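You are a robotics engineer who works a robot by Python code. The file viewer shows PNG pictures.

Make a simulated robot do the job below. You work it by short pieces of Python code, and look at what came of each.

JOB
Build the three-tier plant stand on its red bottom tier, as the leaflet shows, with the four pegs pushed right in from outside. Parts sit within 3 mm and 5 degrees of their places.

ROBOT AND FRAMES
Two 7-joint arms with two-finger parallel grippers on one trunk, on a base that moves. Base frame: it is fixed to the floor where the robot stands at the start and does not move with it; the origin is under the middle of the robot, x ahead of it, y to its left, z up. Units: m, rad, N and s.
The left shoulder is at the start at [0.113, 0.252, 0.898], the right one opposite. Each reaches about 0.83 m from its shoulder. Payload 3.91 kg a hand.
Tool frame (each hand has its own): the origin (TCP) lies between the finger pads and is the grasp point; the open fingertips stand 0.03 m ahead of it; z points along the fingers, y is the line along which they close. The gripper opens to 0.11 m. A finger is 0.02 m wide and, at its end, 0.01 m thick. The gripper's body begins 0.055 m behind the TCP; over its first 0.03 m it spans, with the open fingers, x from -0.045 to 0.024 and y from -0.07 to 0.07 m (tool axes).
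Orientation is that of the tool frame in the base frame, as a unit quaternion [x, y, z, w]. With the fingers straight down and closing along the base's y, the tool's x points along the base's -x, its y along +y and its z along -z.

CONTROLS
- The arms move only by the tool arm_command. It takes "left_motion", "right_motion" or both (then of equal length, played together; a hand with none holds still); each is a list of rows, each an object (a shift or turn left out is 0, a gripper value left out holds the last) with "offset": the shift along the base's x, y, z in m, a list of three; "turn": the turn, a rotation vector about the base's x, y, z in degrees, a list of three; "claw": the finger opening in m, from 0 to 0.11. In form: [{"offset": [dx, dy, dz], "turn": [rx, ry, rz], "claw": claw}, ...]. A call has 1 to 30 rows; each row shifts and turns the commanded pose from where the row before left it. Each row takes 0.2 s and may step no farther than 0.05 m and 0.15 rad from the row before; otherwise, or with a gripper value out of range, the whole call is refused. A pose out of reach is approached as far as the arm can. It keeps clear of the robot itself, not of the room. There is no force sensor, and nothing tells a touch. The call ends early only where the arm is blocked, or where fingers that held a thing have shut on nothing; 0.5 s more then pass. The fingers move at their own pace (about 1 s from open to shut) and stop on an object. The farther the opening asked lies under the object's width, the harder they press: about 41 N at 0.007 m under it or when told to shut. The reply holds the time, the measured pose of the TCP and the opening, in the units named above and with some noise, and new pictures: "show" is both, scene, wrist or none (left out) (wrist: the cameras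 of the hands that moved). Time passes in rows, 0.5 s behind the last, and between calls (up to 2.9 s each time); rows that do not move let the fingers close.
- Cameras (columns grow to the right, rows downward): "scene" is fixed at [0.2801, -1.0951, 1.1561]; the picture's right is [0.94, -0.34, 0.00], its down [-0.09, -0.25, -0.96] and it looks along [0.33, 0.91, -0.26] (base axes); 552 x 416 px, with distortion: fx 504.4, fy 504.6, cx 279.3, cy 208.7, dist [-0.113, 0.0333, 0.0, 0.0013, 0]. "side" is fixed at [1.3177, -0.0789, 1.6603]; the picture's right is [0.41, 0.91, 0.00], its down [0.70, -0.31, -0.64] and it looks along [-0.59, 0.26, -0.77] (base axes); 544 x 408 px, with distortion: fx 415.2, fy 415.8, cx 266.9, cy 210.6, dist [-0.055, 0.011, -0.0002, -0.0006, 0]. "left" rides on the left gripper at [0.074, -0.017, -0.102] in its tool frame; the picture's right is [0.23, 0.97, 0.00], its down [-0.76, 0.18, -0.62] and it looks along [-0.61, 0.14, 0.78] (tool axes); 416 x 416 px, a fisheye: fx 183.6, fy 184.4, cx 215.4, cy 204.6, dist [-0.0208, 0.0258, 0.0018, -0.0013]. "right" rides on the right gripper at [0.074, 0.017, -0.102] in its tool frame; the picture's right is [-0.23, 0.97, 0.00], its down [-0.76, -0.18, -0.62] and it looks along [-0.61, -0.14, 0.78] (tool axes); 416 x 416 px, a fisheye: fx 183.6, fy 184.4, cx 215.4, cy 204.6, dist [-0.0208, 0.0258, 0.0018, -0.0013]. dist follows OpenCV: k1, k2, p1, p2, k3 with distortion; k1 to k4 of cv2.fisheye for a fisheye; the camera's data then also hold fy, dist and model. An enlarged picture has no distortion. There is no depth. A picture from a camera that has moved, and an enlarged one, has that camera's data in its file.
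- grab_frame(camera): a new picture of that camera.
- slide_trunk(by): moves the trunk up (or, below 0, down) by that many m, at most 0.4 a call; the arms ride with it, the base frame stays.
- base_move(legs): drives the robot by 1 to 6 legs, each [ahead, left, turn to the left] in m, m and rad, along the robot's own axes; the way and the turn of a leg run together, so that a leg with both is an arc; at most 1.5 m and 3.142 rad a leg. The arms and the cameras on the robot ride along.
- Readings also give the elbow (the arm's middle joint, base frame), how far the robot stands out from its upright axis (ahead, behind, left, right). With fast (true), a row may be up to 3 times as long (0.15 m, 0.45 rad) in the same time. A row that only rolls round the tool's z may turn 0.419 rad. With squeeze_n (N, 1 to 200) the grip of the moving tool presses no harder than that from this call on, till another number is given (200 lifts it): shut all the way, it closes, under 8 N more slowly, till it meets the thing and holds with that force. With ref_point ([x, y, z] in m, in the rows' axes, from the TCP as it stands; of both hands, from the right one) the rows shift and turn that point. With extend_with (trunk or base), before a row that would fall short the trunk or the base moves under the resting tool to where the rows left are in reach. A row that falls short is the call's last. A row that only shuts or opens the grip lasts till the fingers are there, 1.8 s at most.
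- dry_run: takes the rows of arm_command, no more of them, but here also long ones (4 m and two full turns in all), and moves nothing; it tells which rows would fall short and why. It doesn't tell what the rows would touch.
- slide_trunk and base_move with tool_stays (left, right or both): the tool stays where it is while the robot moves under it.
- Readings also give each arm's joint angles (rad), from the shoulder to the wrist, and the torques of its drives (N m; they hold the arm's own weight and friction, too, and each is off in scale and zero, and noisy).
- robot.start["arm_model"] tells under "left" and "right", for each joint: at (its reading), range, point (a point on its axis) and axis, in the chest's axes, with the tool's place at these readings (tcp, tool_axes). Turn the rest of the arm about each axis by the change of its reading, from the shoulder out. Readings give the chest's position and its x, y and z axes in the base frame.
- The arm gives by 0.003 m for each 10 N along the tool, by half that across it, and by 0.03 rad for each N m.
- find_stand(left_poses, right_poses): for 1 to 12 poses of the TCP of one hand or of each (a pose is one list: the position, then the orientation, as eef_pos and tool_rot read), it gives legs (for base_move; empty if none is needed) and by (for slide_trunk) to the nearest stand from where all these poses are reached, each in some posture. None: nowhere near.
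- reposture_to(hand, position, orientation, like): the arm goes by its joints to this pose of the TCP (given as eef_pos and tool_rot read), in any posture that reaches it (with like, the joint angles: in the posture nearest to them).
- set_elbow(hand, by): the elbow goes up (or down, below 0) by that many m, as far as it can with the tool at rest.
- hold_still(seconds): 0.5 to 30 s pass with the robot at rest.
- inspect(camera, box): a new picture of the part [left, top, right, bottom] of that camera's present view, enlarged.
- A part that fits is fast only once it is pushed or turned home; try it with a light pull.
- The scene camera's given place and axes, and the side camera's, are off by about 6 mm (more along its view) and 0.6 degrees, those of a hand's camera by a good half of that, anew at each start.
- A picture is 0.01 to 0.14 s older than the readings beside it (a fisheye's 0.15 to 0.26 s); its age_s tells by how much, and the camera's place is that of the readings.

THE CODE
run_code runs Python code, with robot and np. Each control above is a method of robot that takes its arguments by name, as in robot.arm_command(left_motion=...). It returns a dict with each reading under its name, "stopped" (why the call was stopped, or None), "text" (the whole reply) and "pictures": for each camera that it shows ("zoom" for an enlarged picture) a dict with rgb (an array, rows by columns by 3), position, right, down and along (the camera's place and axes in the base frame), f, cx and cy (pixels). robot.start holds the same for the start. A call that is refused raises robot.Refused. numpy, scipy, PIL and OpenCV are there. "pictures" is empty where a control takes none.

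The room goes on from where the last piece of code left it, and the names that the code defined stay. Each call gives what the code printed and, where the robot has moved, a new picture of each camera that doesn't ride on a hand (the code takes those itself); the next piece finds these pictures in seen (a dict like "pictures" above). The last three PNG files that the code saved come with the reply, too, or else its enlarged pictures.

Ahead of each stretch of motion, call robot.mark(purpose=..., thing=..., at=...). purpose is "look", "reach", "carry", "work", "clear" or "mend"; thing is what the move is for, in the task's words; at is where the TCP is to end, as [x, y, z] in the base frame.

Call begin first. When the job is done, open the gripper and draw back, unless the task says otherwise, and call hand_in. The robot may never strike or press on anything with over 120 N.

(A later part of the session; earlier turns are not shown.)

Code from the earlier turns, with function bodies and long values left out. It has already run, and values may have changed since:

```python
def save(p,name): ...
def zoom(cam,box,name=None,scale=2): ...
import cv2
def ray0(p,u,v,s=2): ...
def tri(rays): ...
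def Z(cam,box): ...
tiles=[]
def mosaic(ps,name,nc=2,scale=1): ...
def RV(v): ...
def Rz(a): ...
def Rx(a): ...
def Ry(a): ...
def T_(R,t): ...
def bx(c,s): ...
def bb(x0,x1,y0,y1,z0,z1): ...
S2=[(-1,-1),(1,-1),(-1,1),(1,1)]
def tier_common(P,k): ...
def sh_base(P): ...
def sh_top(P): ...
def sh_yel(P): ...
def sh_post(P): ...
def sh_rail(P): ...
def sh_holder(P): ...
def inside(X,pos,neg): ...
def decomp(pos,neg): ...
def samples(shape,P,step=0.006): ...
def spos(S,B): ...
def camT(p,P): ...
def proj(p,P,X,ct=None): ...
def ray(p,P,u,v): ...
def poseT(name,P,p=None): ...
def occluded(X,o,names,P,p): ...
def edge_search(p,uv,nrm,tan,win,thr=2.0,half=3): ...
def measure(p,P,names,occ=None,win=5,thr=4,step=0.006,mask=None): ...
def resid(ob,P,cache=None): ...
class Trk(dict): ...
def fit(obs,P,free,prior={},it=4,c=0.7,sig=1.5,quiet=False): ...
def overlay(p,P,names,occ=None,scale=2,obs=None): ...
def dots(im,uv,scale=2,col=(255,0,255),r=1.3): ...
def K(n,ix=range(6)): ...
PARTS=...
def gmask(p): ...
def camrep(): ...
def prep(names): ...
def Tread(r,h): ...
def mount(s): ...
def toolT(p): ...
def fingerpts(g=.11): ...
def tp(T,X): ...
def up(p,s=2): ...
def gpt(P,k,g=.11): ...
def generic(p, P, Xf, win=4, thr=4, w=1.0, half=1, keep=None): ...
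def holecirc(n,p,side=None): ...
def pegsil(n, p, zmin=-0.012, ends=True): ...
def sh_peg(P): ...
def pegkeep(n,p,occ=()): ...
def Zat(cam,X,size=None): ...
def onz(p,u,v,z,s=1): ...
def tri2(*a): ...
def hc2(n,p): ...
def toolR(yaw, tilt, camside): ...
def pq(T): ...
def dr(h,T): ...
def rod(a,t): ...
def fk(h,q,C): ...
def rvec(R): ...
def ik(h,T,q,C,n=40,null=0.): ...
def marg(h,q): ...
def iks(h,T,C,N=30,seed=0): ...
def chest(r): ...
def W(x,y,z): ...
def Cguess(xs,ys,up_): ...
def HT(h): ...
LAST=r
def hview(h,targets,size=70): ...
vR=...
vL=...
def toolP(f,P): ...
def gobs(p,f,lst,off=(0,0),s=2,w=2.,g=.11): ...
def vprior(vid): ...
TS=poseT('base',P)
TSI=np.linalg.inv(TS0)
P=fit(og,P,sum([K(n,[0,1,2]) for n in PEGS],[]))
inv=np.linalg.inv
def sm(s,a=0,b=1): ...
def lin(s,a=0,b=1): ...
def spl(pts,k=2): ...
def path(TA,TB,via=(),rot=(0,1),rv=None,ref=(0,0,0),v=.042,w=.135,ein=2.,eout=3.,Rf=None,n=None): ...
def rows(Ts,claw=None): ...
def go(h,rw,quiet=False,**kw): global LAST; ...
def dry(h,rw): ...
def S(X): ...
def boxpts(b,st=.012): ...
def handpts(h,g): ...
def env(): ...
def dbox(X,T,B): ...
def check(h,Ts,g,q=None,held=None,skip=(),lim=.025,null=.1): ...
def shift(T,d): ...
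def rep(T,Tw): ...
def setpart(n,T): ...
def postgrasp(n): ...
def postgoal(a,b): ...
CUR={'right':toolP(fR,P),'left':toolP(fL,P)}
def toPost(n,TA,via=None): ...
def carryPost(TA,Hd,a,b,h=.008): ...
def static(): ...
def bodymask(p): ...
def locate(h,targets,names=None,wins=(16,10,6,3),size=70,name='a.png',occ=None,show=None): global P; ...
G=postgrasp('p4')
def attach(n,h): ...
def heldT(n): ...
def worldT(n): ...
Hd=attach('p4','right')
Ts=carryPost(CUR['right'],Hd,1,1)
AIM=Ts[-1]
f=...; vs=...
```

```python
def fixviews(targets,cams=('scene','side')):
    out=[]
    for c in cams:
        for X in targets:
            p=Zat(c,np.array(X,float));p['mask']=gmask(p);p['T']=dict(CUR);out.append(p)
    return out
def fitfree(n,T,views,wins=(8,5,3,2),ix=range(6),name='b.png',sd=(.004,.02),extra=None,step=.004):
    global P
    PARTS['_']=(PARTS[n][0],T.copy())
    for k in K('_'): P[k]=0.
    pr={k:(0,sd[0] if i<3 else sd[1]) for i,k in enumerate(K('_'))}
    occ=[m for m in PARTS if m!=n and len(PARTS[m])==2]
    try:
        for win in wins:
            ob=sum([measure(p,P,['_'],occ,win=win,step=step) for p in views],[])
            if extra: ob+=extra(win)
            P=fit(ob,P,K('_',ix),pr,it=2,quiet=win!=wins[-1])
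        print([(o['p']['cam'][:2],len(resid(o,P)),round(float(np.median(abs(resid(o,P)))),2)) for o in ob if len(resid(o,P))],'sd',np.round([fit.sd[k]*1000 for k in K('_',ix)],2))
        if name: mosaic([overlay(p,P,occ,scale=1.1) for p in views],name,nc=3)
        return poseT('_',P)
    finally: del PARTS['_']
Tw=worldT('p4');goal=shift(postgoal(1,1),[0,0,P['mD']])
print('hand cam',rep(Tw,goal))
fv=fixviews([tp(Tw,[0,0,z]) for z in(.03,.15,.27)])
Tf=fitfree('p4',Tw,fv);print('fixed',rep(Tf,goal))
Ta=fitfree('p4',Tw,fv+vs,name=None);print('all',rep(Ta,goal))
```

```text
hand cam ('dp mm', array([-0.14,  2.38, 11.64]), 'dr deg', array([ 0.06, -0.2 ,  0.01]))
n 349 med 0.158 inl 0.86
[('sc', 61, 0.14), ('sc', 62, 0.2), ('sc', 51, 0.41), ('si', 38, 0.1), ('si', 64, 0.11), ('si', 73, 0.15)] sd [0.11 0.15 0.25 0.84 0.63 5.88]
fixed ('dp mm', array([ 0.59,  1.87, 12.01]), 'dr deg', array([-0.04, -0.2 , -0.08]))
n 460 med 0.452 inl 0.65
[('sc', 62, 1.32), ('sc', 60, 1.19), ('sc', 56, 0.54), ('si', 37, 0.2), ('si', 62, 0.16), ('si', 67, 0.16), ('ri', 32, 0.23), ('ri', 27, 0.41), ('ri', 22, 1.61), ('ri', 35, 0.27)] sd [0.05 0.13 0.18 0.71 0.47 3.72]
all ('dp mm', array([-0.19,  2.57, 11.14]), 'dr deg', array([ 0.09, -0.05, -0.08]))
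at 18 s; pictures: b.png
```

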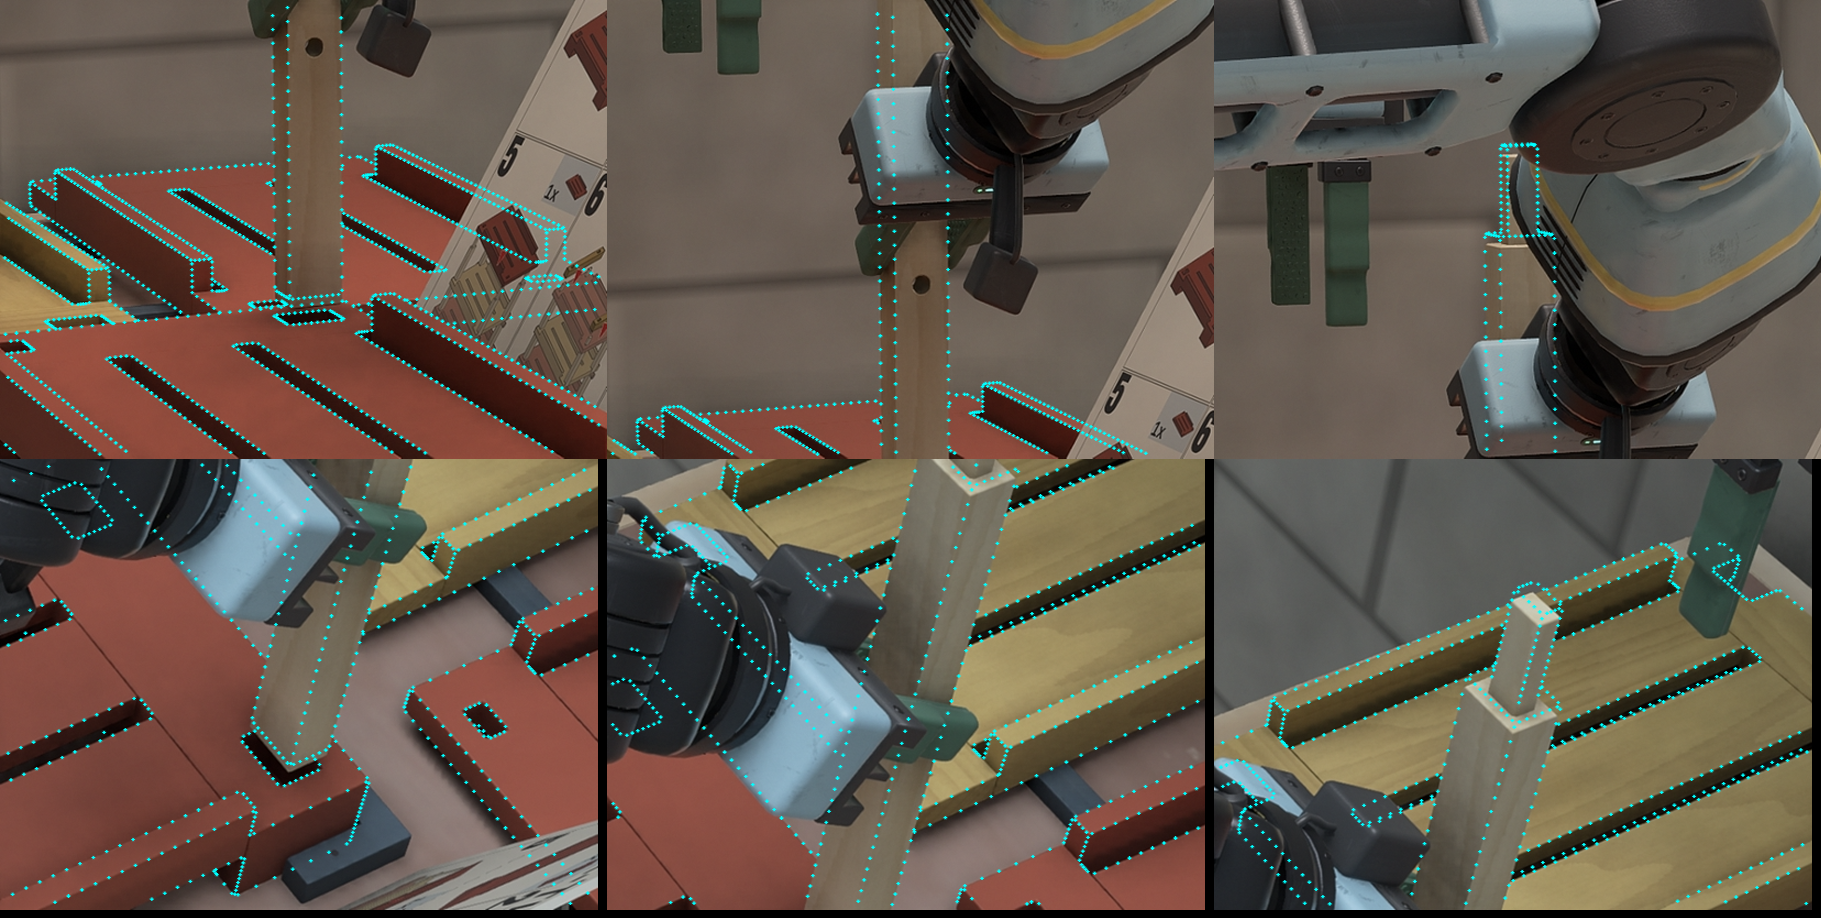

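```python
print([p['age_s'] for p in fv],f['age_s'])
Tf=fitfree('p4',shift(Tw,[0,0,-.004]),fv);print('fixed',rep(Tf,goal))
fv2=fixviews([tp(Tw,[0,0,z]) for z in(.03,.15,.27)])
Tf2=fitfree('p4',Tf,fv2);print('fixed new',rep(Tf2,goal))
vs2,f2=locate('right',[W(.08,.165,.75),W(-.08,.165,.744),W(0,.13,.744),W(.08,.155,.83),W(.08,.155,.88),W(.1,.27,.72),W(-.05,.3,.72),W(-.1,.5,.72),W(.2,.5,.72)],name=None)
print(rep(CUR['right'],AIM),f['position'],f2['position'],f2['age_s'])
print('read',rep(Tread(LAST,'right'),AIM),'cam rep',rep(toolT(f2),AIM),'from post',rep(Tf2@inv(Hd),AIM))
```

```text
[0.096, 0.096, 0.096, 0.113, 0.113, 0.113] 0.229
n 437 med 0.168 inl 0.89
[('sc', 76, 0.2), ('sc', 66, 0.18), ('sc', 75, 0.61), ('si', 50, 0.1), ('si', 75, 0.1), ('si', 95, 0.15)] sd [0.1  0.13 0.13 0.68 0.55 5.47]
fixed ('dp mm', array([0.56, 1.95, 7.41]), 'dr deg', array([ 0.01, -0.16, -0.13]))
n 433 med 0.167 inl 0.88
[('sc', 75, 0.19), ('sc', 65, 0.17), ('sc', 73, 0.62), ('si', 50, 0.09), ('si', 75, 0.11), ('si', 95, 0.16)] sd [0.1  0.13 0.13 0.69 0.56 5.49]
fixed new ('dp mm', array([0.55, 1.96, 7.42]), 'dr deg', array([ 0.01, -0.16, -0.15]))
n 1509 med 0.137 inl 0.9
v7 [3.27 2.77 1.33 1.25 1.43 0.28] sd [0.11 0.15 0.07 0.35 0.25 0.27]
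('dp mm', array([-0.79,  2.15,  3.72]), 'dr deg', array([ 0.06, -0.23,  0.  ])) [0.7679 0.2974 0.9071] [0.7679 0.2974 0.9071] 0.229
read ('dp mm', array([0.75, 2.18, 1.03]), 'dr deg', array([ 0.1 , -0.19,  0.09])) cam rep ('dp mm', array([1.94, 0.62, 0.44]), 'dr deg', array([ 0.11, -0.25, -0.09])) from post ('dp mm', array([ 0.09,  1.93, -0.59]), 'dr deg', array([ 0.01, -0.16, -0.15]))
at 18 s; pictures: b.png
```

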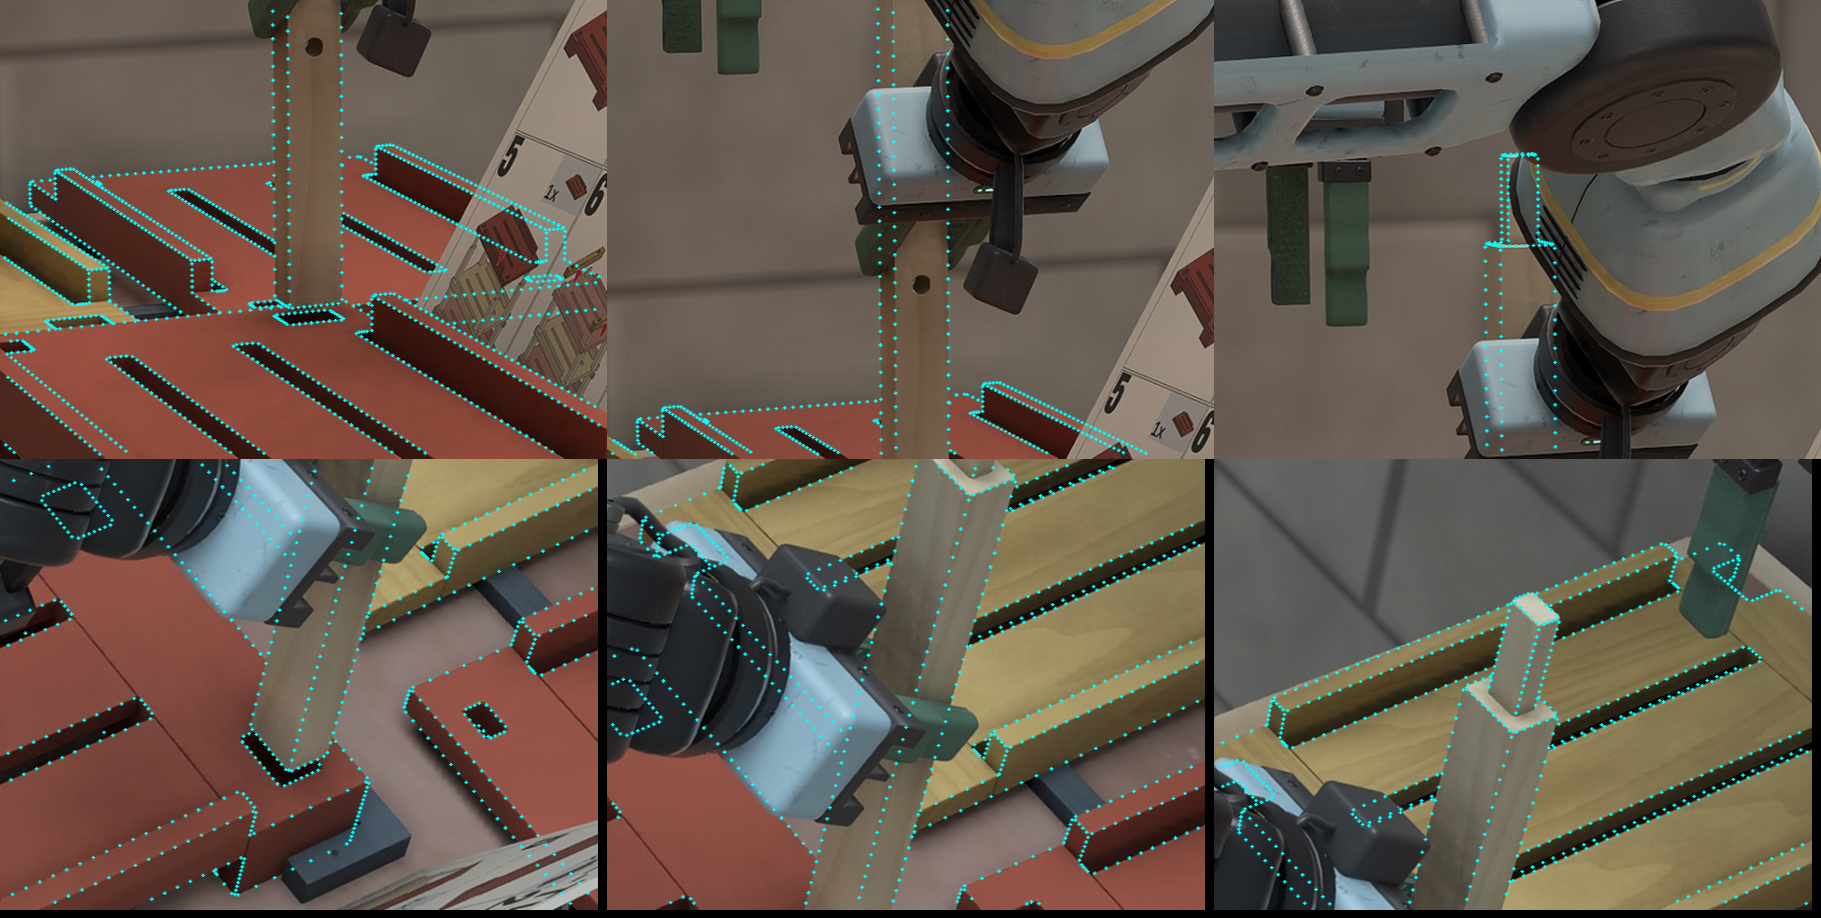

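```python
def settle(t=.5):
    global LAST
    LAST=robot.hold_still(seconds=t);return LAST
settle();print(LAST['time_s'])
fv2=fixviews([tp(Tw,[0,0,z]) for z in(.03,.15,.27)])
Tf2=fitfree('p4',Tf,fv2,name=None);print('fixed new',rep(Tf2,goal))
vs2,f2=locate('right',[W(.08,.165,.75),W(-.08,.165,.744),W(0,.13,.744),W(.08,.155,.83),W(.08,.155,.88),W(.1,.27,.72),W(-.05,.3,.72),W(-.1,.5,.72),W(.2,.5,.72)],show=static()+['p4'])
print(rep(CUR['right'],AIM),f2['position'],f2['age_s']);print('hand',rep(worldT('p4'),goal))
print('read',rep(Tread(LAST,'right'),AIM),'cam rep',rep(toolT(f2),AIM),'from post',rep(Tf2@inv(Hd),AIM))
Ta=fitfree('p4',Tf2,fv2+vs2,name=None);print('all',rep(Ta,goal))
```

```text
18.7
n 439 med 0.169 inl 0.91
[('sc', 76, 0.16), ('sc', 64, 0.24), ('sc', 76, 0.38), ('si', 51, 0.14), ('si', 76, 0.14), ('si', 96, 0.11)] sd [0.1  0.14 0.12 0.68 0.54 5.46]
fixed new ('dp mm', array([0.79, 1.71, 7.23]), 'dr deg', array([-0.04, -0.21, -0.02]))
n 1509 med 0.145 inl 0.9
v8 [ 1.34 -1.64  1.27  1.    1.31 -1.04] sd [0.1  0.15 0.07 0.34 0.25 0.26]
('dp mm', array([ 0.06,  2.13, -0.62]), 'dr deg', array([ 0.02, -0.3 ,  0.02])) [0.7677 0.2973 0.9075] 0.207
hand ('dp mm', array([0.89, 2.19, 7.39]), 'dr deg', array([ 0.02, -0.3 ,  0.02]))
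read ('dp mm', array([0.43, 2.  , 1.43]), 'dr deg', array([ 0.06, -0.29, -0.06])) cam rep ('dp mm', array([1.66, 0.54, 0.77]), 'dr deg', array([ 0.07, -0.24, -0.06])) from post ('dp mm', array([ 0.21,  1.82, -0.76]), 'dr deg', array([-0.04, -0.21, -0.02]))
n 572 med 0.259 inl 0.9
[('sc', 76, 0.28), ('sc', 64, 0.28), ('sc', 76, 0.41), ('si', 50, 0.12), ('si', 75, 0.15), ('si', 96, 0.17), ('ri', 33, 0.35), ('ri', 31, 0.29), ('ri', 23, 0.64), ('ri', 39, 0.46), ('ri', 9, 0.4)] sd [0.05 0.11 0.11 0.57 0.39 3.2 ]
all ('dp mm', array([0.79, 1.82, 7.27]), 'dr deg', array([-0.02, -0.21, -0.53]))
at 19 s; pictures: scene, side, a.png
```

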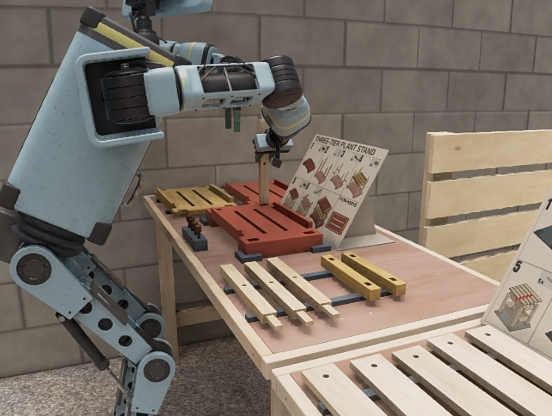

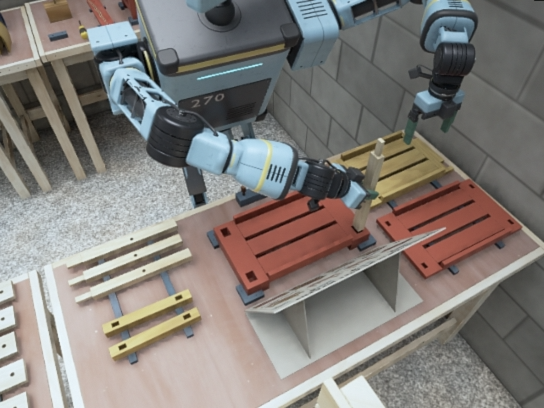

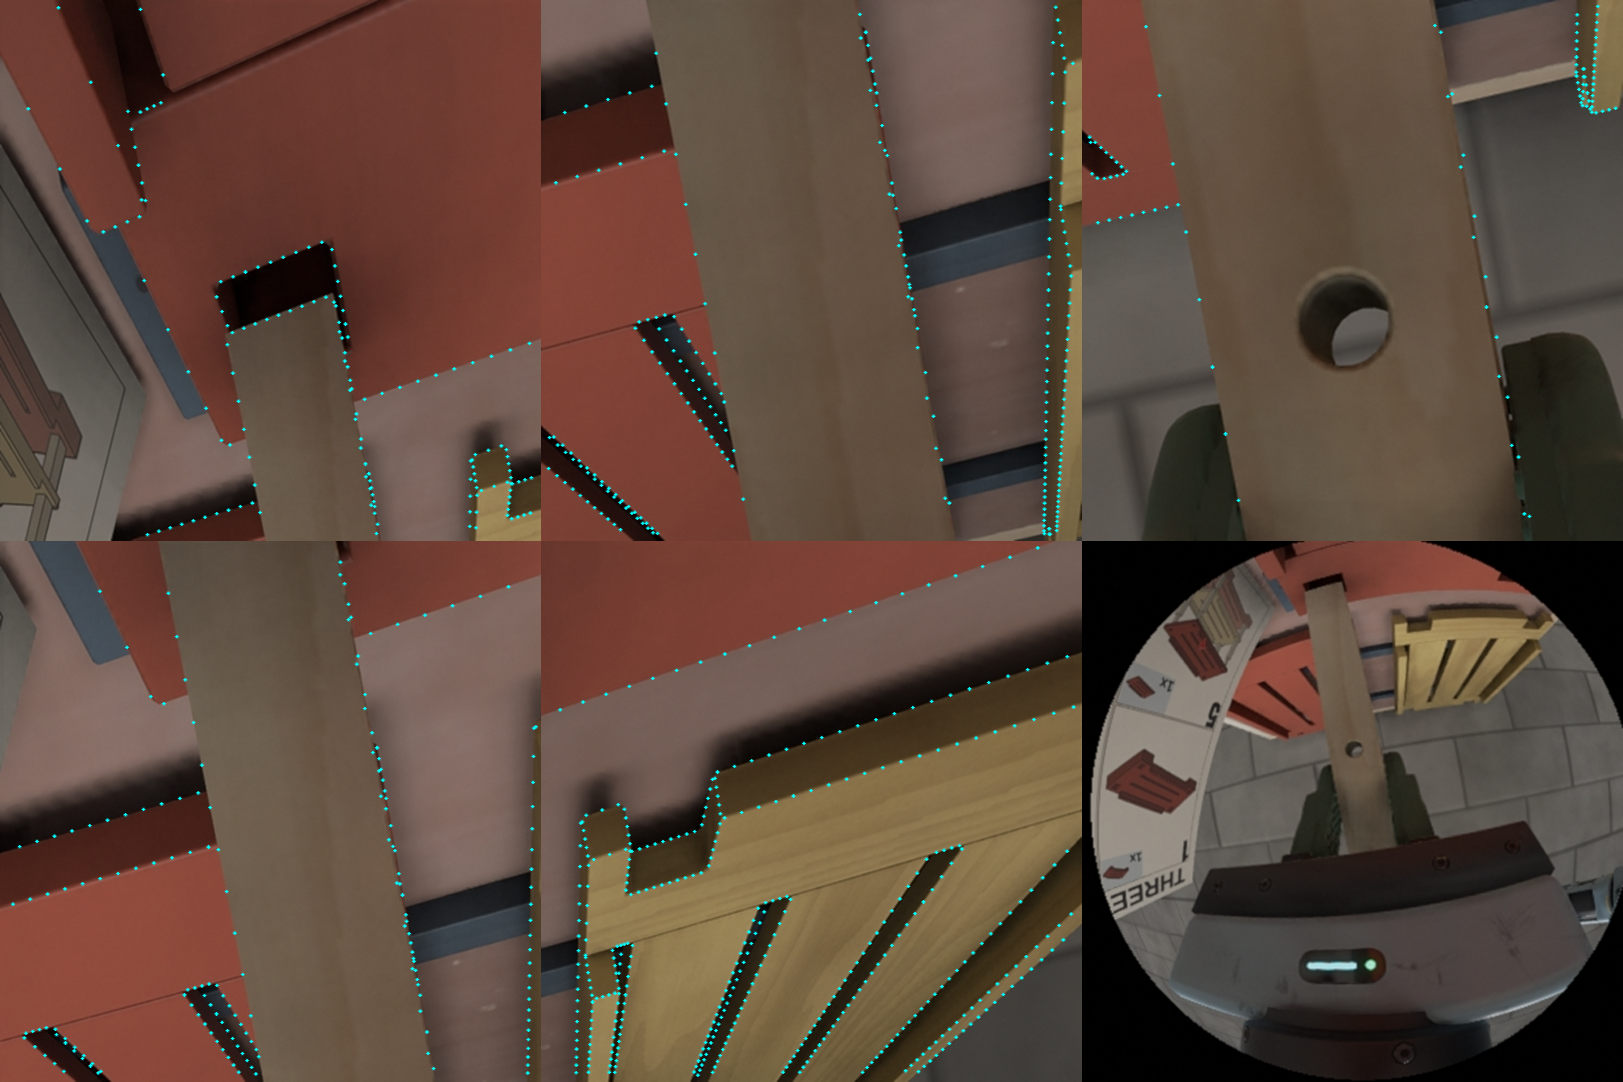

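```python
def avgT(A,B,w=.5): return T_(RV(w*rvec(B[:3,:3]@A[:3,:3].T))@A[:3,:3],A[:3,3]*(1-w)+B[:3,3]*w)
def seepost(n,a,b,Tg=None,name='b.png'):
    settle()
    tg=[W(a*.08,b*.165,.75),W(-a*.08,b*.165,.744),W(0,b*.165+.03,.744),W(.1,.27,.72),W(-.05,.3,.72),W(-.1,.5,.72),W(.2,.5,.72)]+([W(-.08,.165,.744),W(.08,.165,.744),W(0,0,.744)] if b<0 else [])
    vs,f=locate('right',tg,name=None)
    Tw=worldT(n);g=postgoal(a,b);g[2,3]=TS[2,3];print('hand',rep(Tw,g))
    fv=fixviews([tp(Tw,[0,0,z]) for z in(.05,.27)])
    Tf=fitfree(n,Tw,fv,wins=(10,7,4,2),name=None);print('fixed',rep(Tf,g))
    PARTS['_']=(PARTS[n][0],Tf);[P.__setitem__(k,0.) for k in K('_')]
    mosaic([overlay(p,P,static(),scale=1) for p in fv+vs[:1]]+[f],name,nc=3);del PARTS['_']
    return Tw,Tf
def movepart(h,Tnow,Tgoals,**kw):
    # move the held part from its measured pose through the goals
    Hh=inv(Tnow)@CUR[h];Ts=[CUR[h]]+[g@Hh for g in Tgoals];r=go(h,rows(Ts),**kw);CUR[h]=Ts[-1];return r
Tm=avgT(worldT('p4'),Tf2)
movepart('right',Tm,[shift(goal,[0,0,.004]),shift(goal,[0,0,.002])])
Tw,Tf=seepost('p4',1,1)
```

```text
t 19.5 None ["right joints allow a turn about the tool's z of: [1.571, -5.411]"] q [2.173, -0.082, -2.063, 1.269, -0.283, 0.367, 1.927] gap 0.0274 pos [0.0821 0.1528 0.9044] elb [-0.0516 -0.2531  1.1351] chest z 1.1257 tau [15.03, 1.08, 6.85, -2.99, 0.43, -0.36, 0.01]
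n 2040 med 0.155 inl 0.9
v9 [ 1.43 -1.16  0.35  1.   -1.52 -0.09] sd [0.1  0.14 0.07 0.33 0.26 0.26]
hand ('dp mm', array([ 0.84, -0.29,  1.48]), 'dr deg', array([ 0.05, -0.3 ,  0.02]))
n 309 med 0.205 inl 0.89
[('sc', 78, 0.23), ('sc', 76, 0.46), ('si', 56, 0.15), ('si', 99, 0.16)] sd [0.12 0.16 0.13 0.77 0.62 6.67]
fixed ('dp mm', array([ 0.75, -0.74,  1.35]), 'dr deg', array([-0.02, -0.23, -0.14]))
at 20 s; pictures: scene, side, b.png
```

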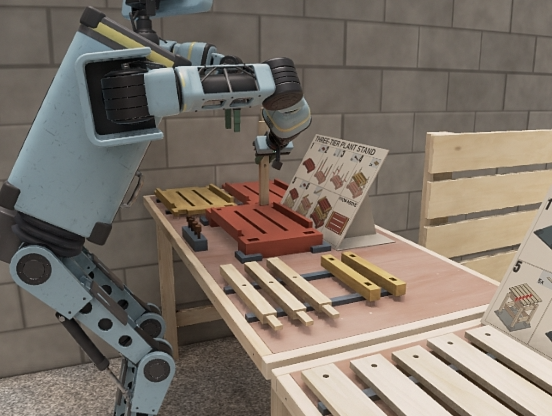

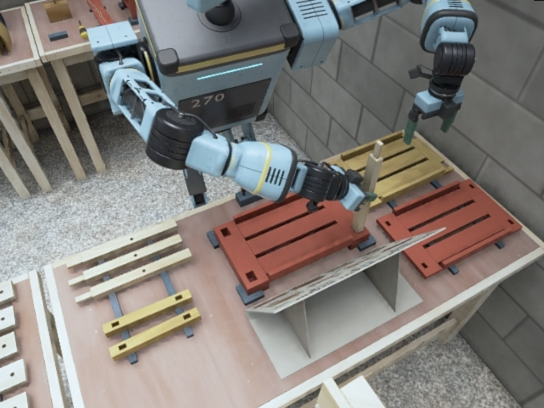

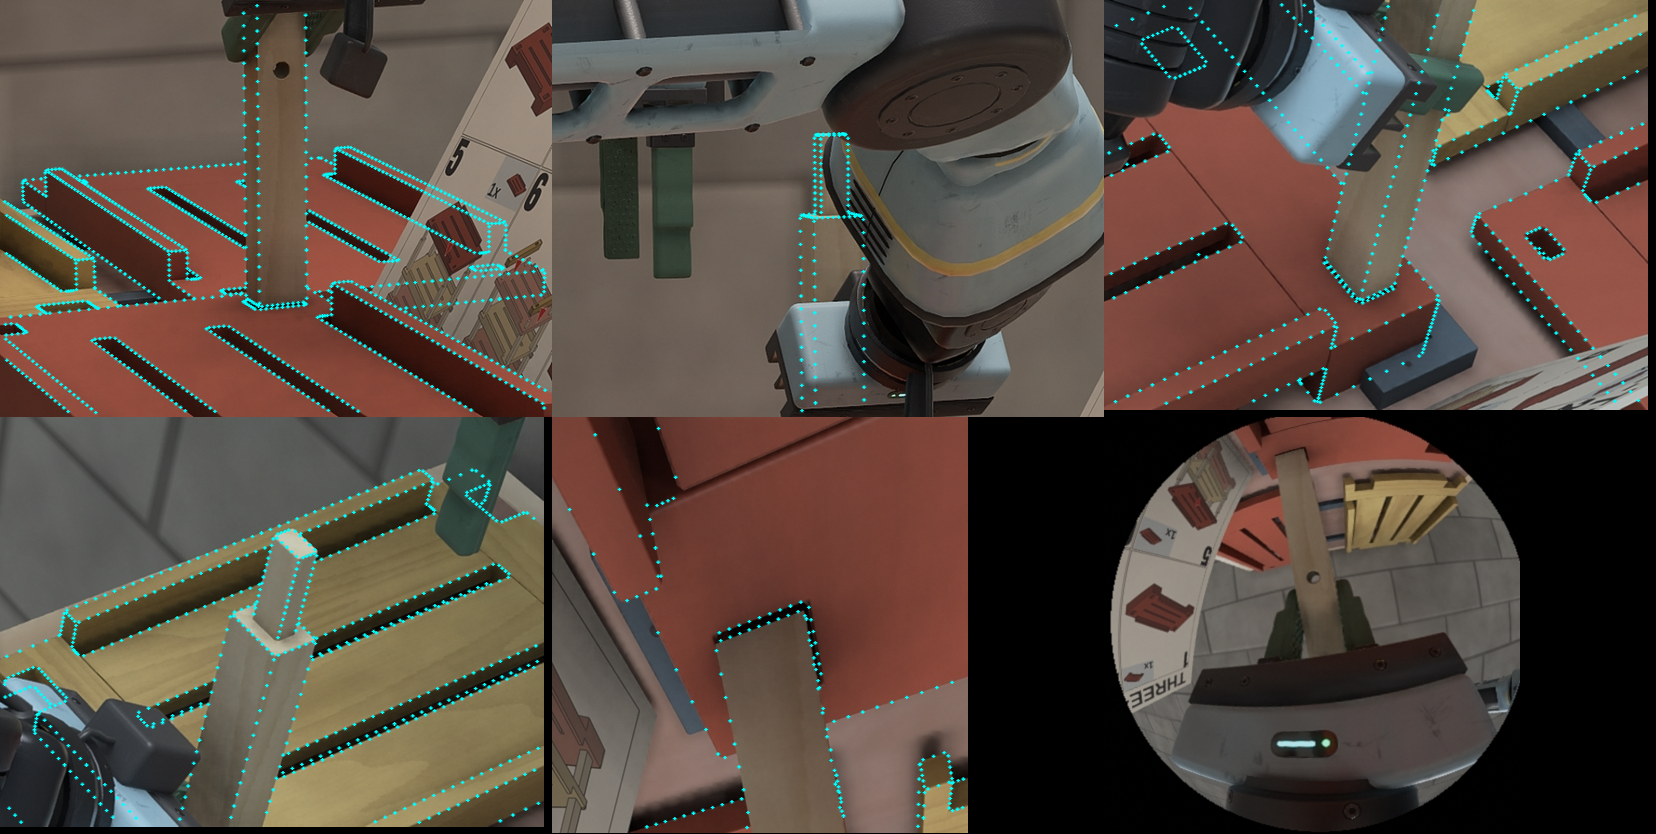

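```python
def step(h,ds,claw=None,**kw):
    Ts=[CUR[h]]
    for d in ds: Ts.append(shift(Ts[-1],np.array(d)/1000))
    r=go(h,rows(Ts,claw),**kw);CUR[h]=Ts[-1];return r
robot.mark(purpose='work',thing='post',at=shift(CUR['right'],[0,0,-.038])[:3,3].tolist())
step('right',[[-.8,.5,-.3],[0,0,-3],[0,0,-5]])
Tw,Tf=seepost('p4',1,1)
```

```text
t 20.9 None ["right joints allow a turn about the tool's z of: [1.571, -5.411]"] q [2.157, -0.086, -2.065, 1.265, -0.286, 0.358, 1.918] gap 0.0274 pos [0.0793 0.1533 0.8968] elb [-0.0485 -0.2522  1.1307] chest z 1.1257 tau [15.46, 1.15, 6.79, -2.79, 0.48, -0.27, 0.04]
n 1311 med 0.171 inl 0.95
v10 [ 0.2  -2.24 -0.53 -4.32  2.27 -7.8 ] sd [0.1  0.14 0.07 0.34 0.27 0.26]
hand ('dp mm', array([-0.54,  0.45, -5.73]), 'dr deg', array([ 0.06, -0.28,  0.02]))
n 279 med 0.171 inl 0.9
[('sc', 61, 0.12), ('sc', 78, 0.46), ('si', 42, 0.15), ('si', 98, 0.13)] sd [0.14 0.19 0.14 0.93 0.68 6.8 ]
fixed ('dp mm', array([-0.69, -0.25, -6.07]), 'dr deg', array([-0.23,  0.12, -0.18]))
at 21 s; pictures: scene, side, b.png
```

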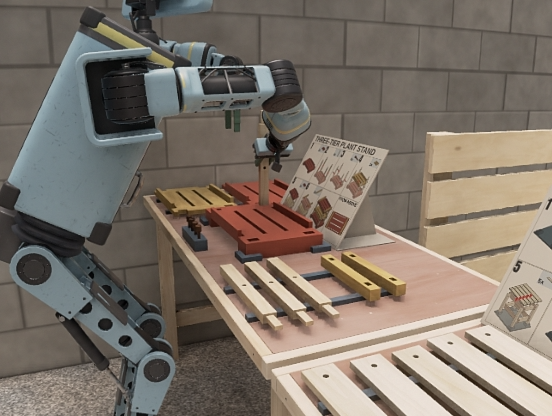

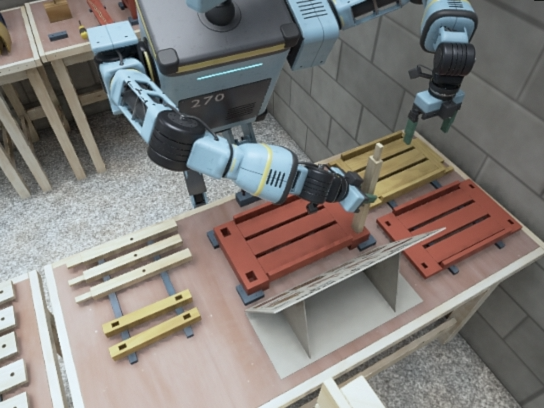

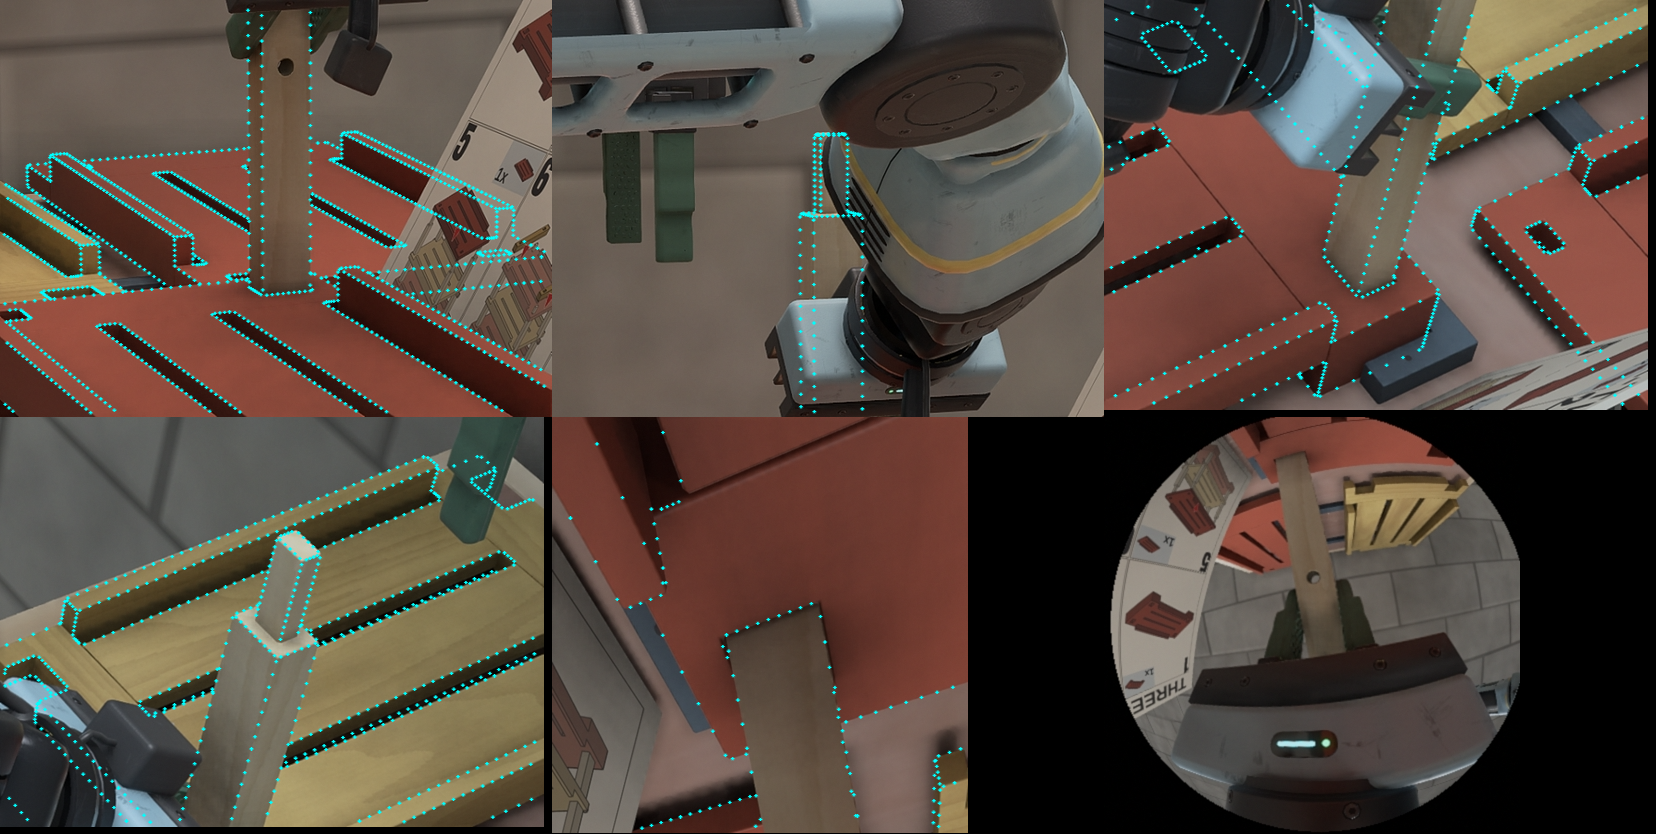

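```python
step('right',[[.3,0,-6],[0,0,-9],[0,0,-8],[0,0,-5],[0,0,-3]])
Tw,Tf=seepost('p4',1,1);print(LAST['right_joint angles'],LAST['right_joint torques'])
```

```text
t 22.7 None ["right joints allow a turn about the tool's z of: [1.745, -5.411]"] q [2.087, -0.096, -2.068, 1.218, -0.295, 0.361, 1.878] gap 0.0274 pos [0.0796 0.1518 0.869 ] elb [-0.0519 -0.252   1.1064] chest z 1.1268 tau [12.64, 0.16, 4.09, -2.08, -0.04, 0.02, 0.0]
n 1341 med 0.199 inl 0.93
v11 [ 0.08 -0.96  0.21 -1.44  0.5  -0.12] sd [0.09 0.13 0.08 0.3  0.27 0.23]
hand ('dp mm', array([ -0.6 ,   0.28, -33.42]), 'dr deg', array([ 0.08,  0.1 , -0.04]))
n 260 med 0.183 inl 0.87
[('sc', 51, 0.25), ('sc', 72, 0.38), ('si', 36, 0.17), ('si', 101, 0.11)] sd [0.17 0.24 0.15 1.07 0.77 7.12]
fixed ('dp mm', array([ -0.61,  -0.58, -33.71]), 'dr deg', array([-0.13,  0.07, -0.14]))
[2.087, -0.096, -2.068, 1.218, -0.295, 0.363, 1.878] [13.11, 0.5, 3.87, -1.82, -0.15, -0.04, 0.03]
at 23 s; pictures: scene, side, b.png
```

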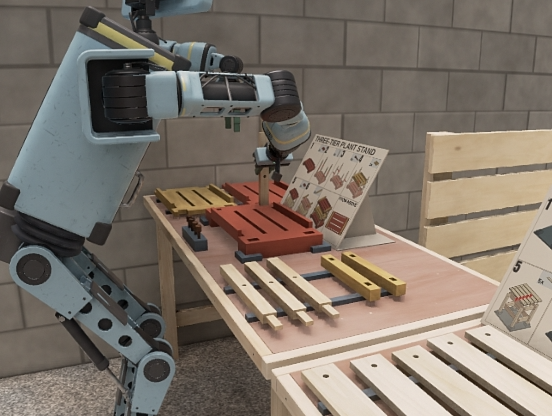

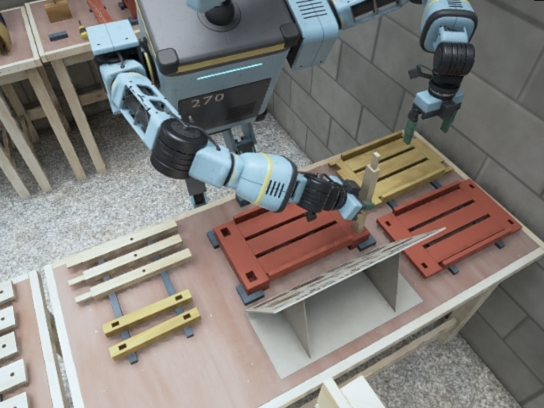

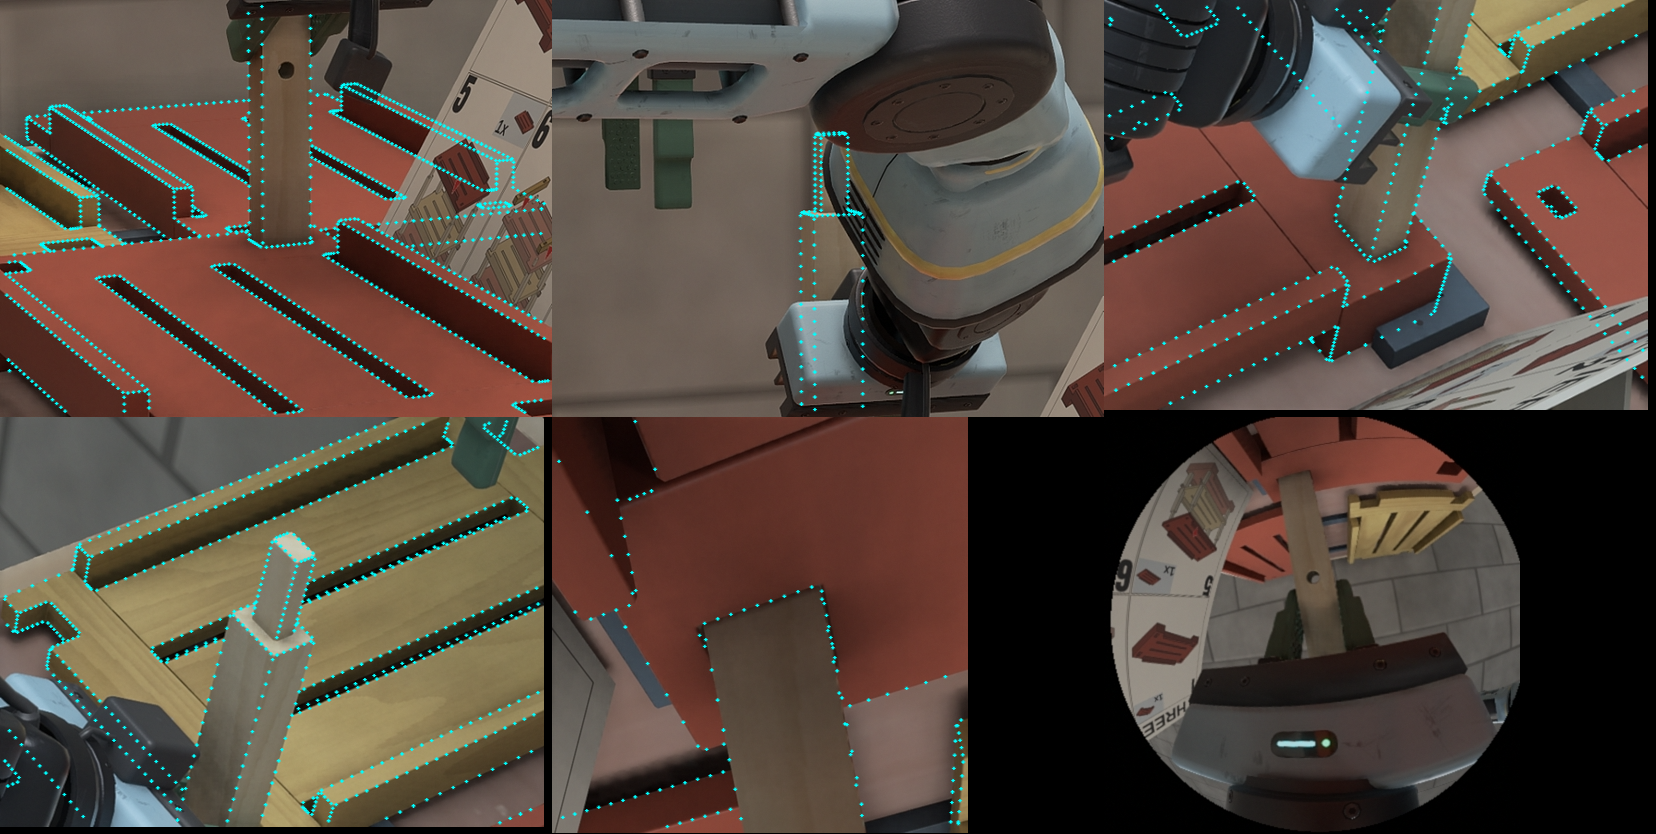

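```python
def force(h,r,tau0):
    F,ps,ax=fk(h,r[h+'_joint angles'],chest(r));J=np.cross(ax,tp(F,[0,0,.016])-ps)
    return np.round(TSI[:3,:3]@np.linalg.lstsq(J,np.array(r[h+'_joint torques'])-tau0,rcond=None)[0],1)
TAU0=np.array([15.3,1.1,6.8,-2.8,.47,-.3,.02]);print(force('right',LAST,TAU0))
ims=[]
for p,(a_,b_) in((tiles[8],(1,-1)),(vR[1],(1,-1)),(vR[0],(-1,-1)),(vL[1],(1,1))):
    c=proj(p,P,W(a_*.08,b_*.165,.744)).astype(int);s=6;x0,y0=c-55
    im=p['rgb'][y0:y0+110,x0:x0+110].astype(float);im=(255*(im/im.max())**.6).astype('uint8');im=cv2.resize(im,None,fx=s,fy=s,interpolation=cv2.INTER_CUBIC)
    for D,col in((.0335,(0,255,0)),(.037,(0,255,255)),(.04,(255,0,255))):
        dots(im,proj(p,P,np.array([W(a_*.08+i*.0148,b_*.165+j*.0108,TS[2,3]-D) for i,j in S2]))-[x0,y0],s,col,2)
    ims.append(im)
mosaic(ims,'a.png')
```

```text
[-0.9 -0.2 -5.6]
at 23 s; pictures: a.png
```

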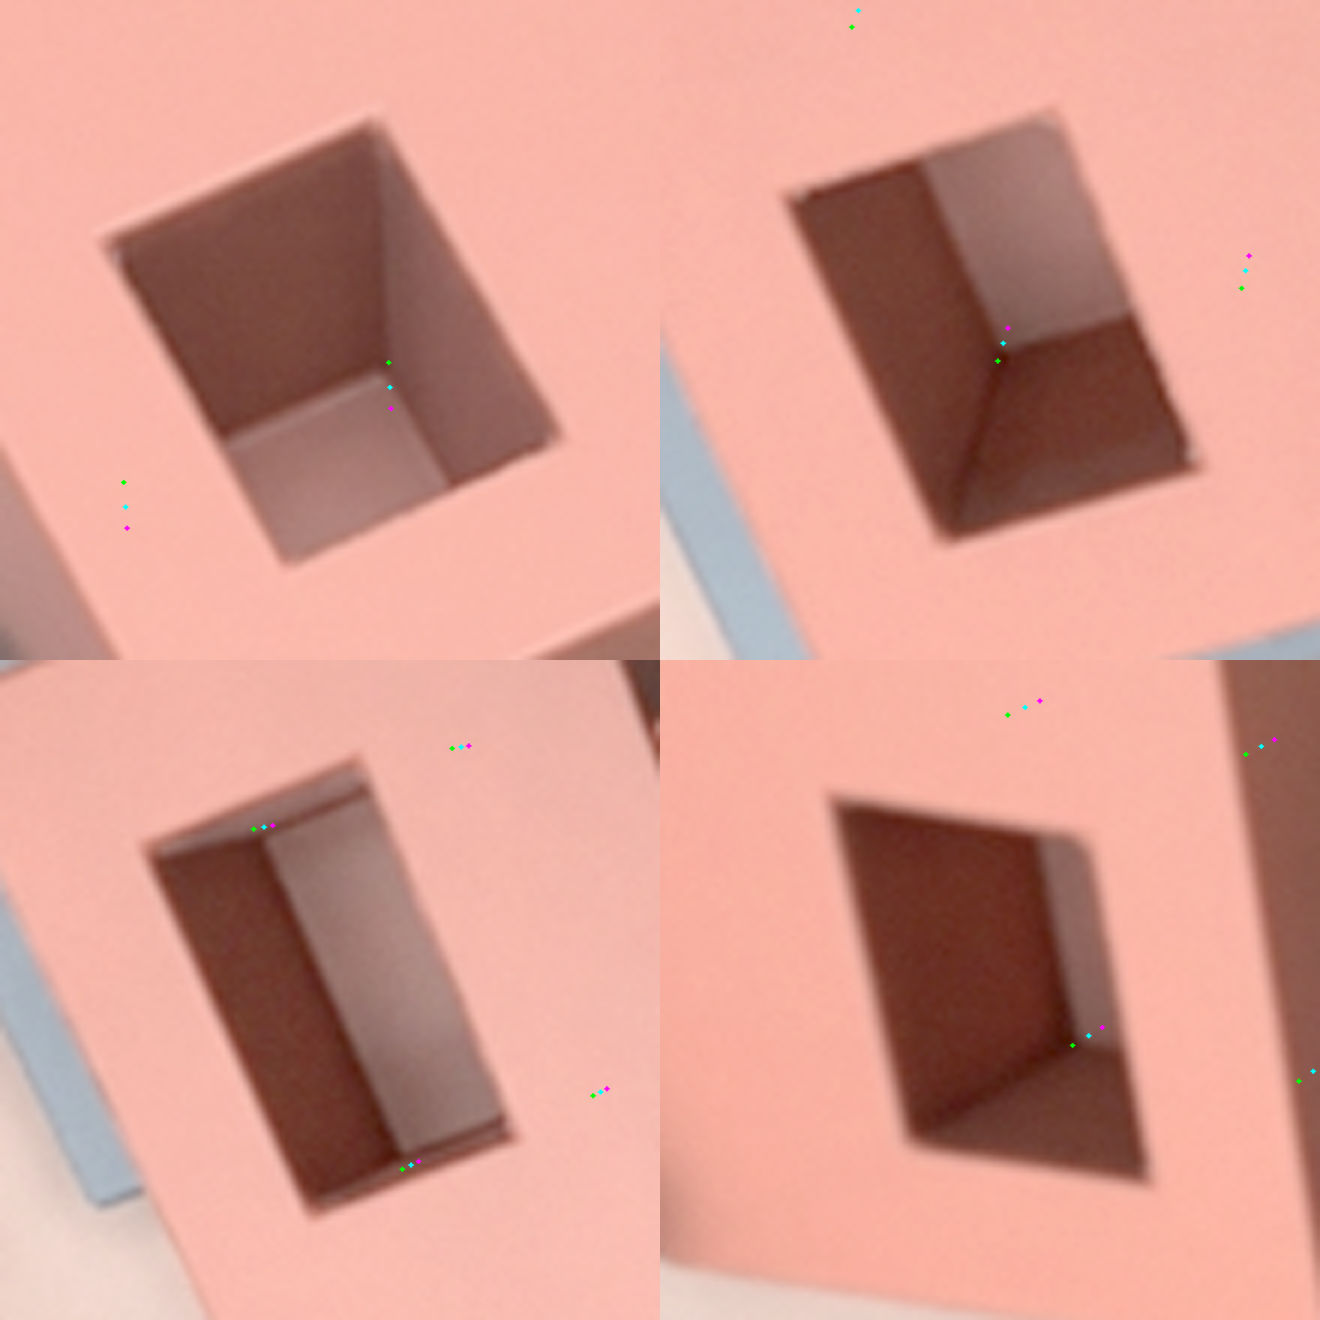

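```python
P['mD']=.035
step('right',[[0,0.3,-3],[0,0.3,-3],[0,0,-1]])
Tw,Tf=seepost('p4',1,1);print(LAST['right_joint angles'],LAST['right_joint torques'],force('right',LAST,TAU0))
```

```text
t 23.9 None ["right joints allow a turn about the tool's z of: [1.745, -5.411]"] q [2.082, -0.096, -2.065, 1.211, -0.295, 0.367, 1.874] gap 0.0274 pos [0.0799 0.1513 0.8689] elb [-0.048  -0.2492  1.1072] chest z 1.1262 tau [7.59, 1.06, -1.24, -1.46, -1.26, 0.22, -0.18]
n 1351 med 0.17 inl 0.92
v12 [-0.55 -0.99  0.64 -1.41  0.58 -1.79] sd [0.09 0.12 0.08 0.29 0.27 0.23]
hand ('dp mm', array([ -0.55,   0.28, -33.39]), 'dr deg', array([ 0.28,  0.15, -0.12]))
n 263 med 0.177 inl 0.89
[('sc', 48, 0.18), ('sc', 69, 0.4), ('si', 43, 0.14), ('si', 103, 0.15)] sd [0.17 0.23 0.17 1.05 0.79 6.41]
fixed ('dp mm', array([ -0.55,  -0.45, -33.68]), 'dr deg', array([ 0.14,  0.17, -0.39]))
[2.082, -0.094, -2.065, 1.213, -0.295, 0.367, 1.873] [8.18, 0.65, -1.2, -1.17, -1.37, 0.14, -0.09] [ -0.1   0.3 -17.6]
at 24 s; pictures: scene, side, b.png
```

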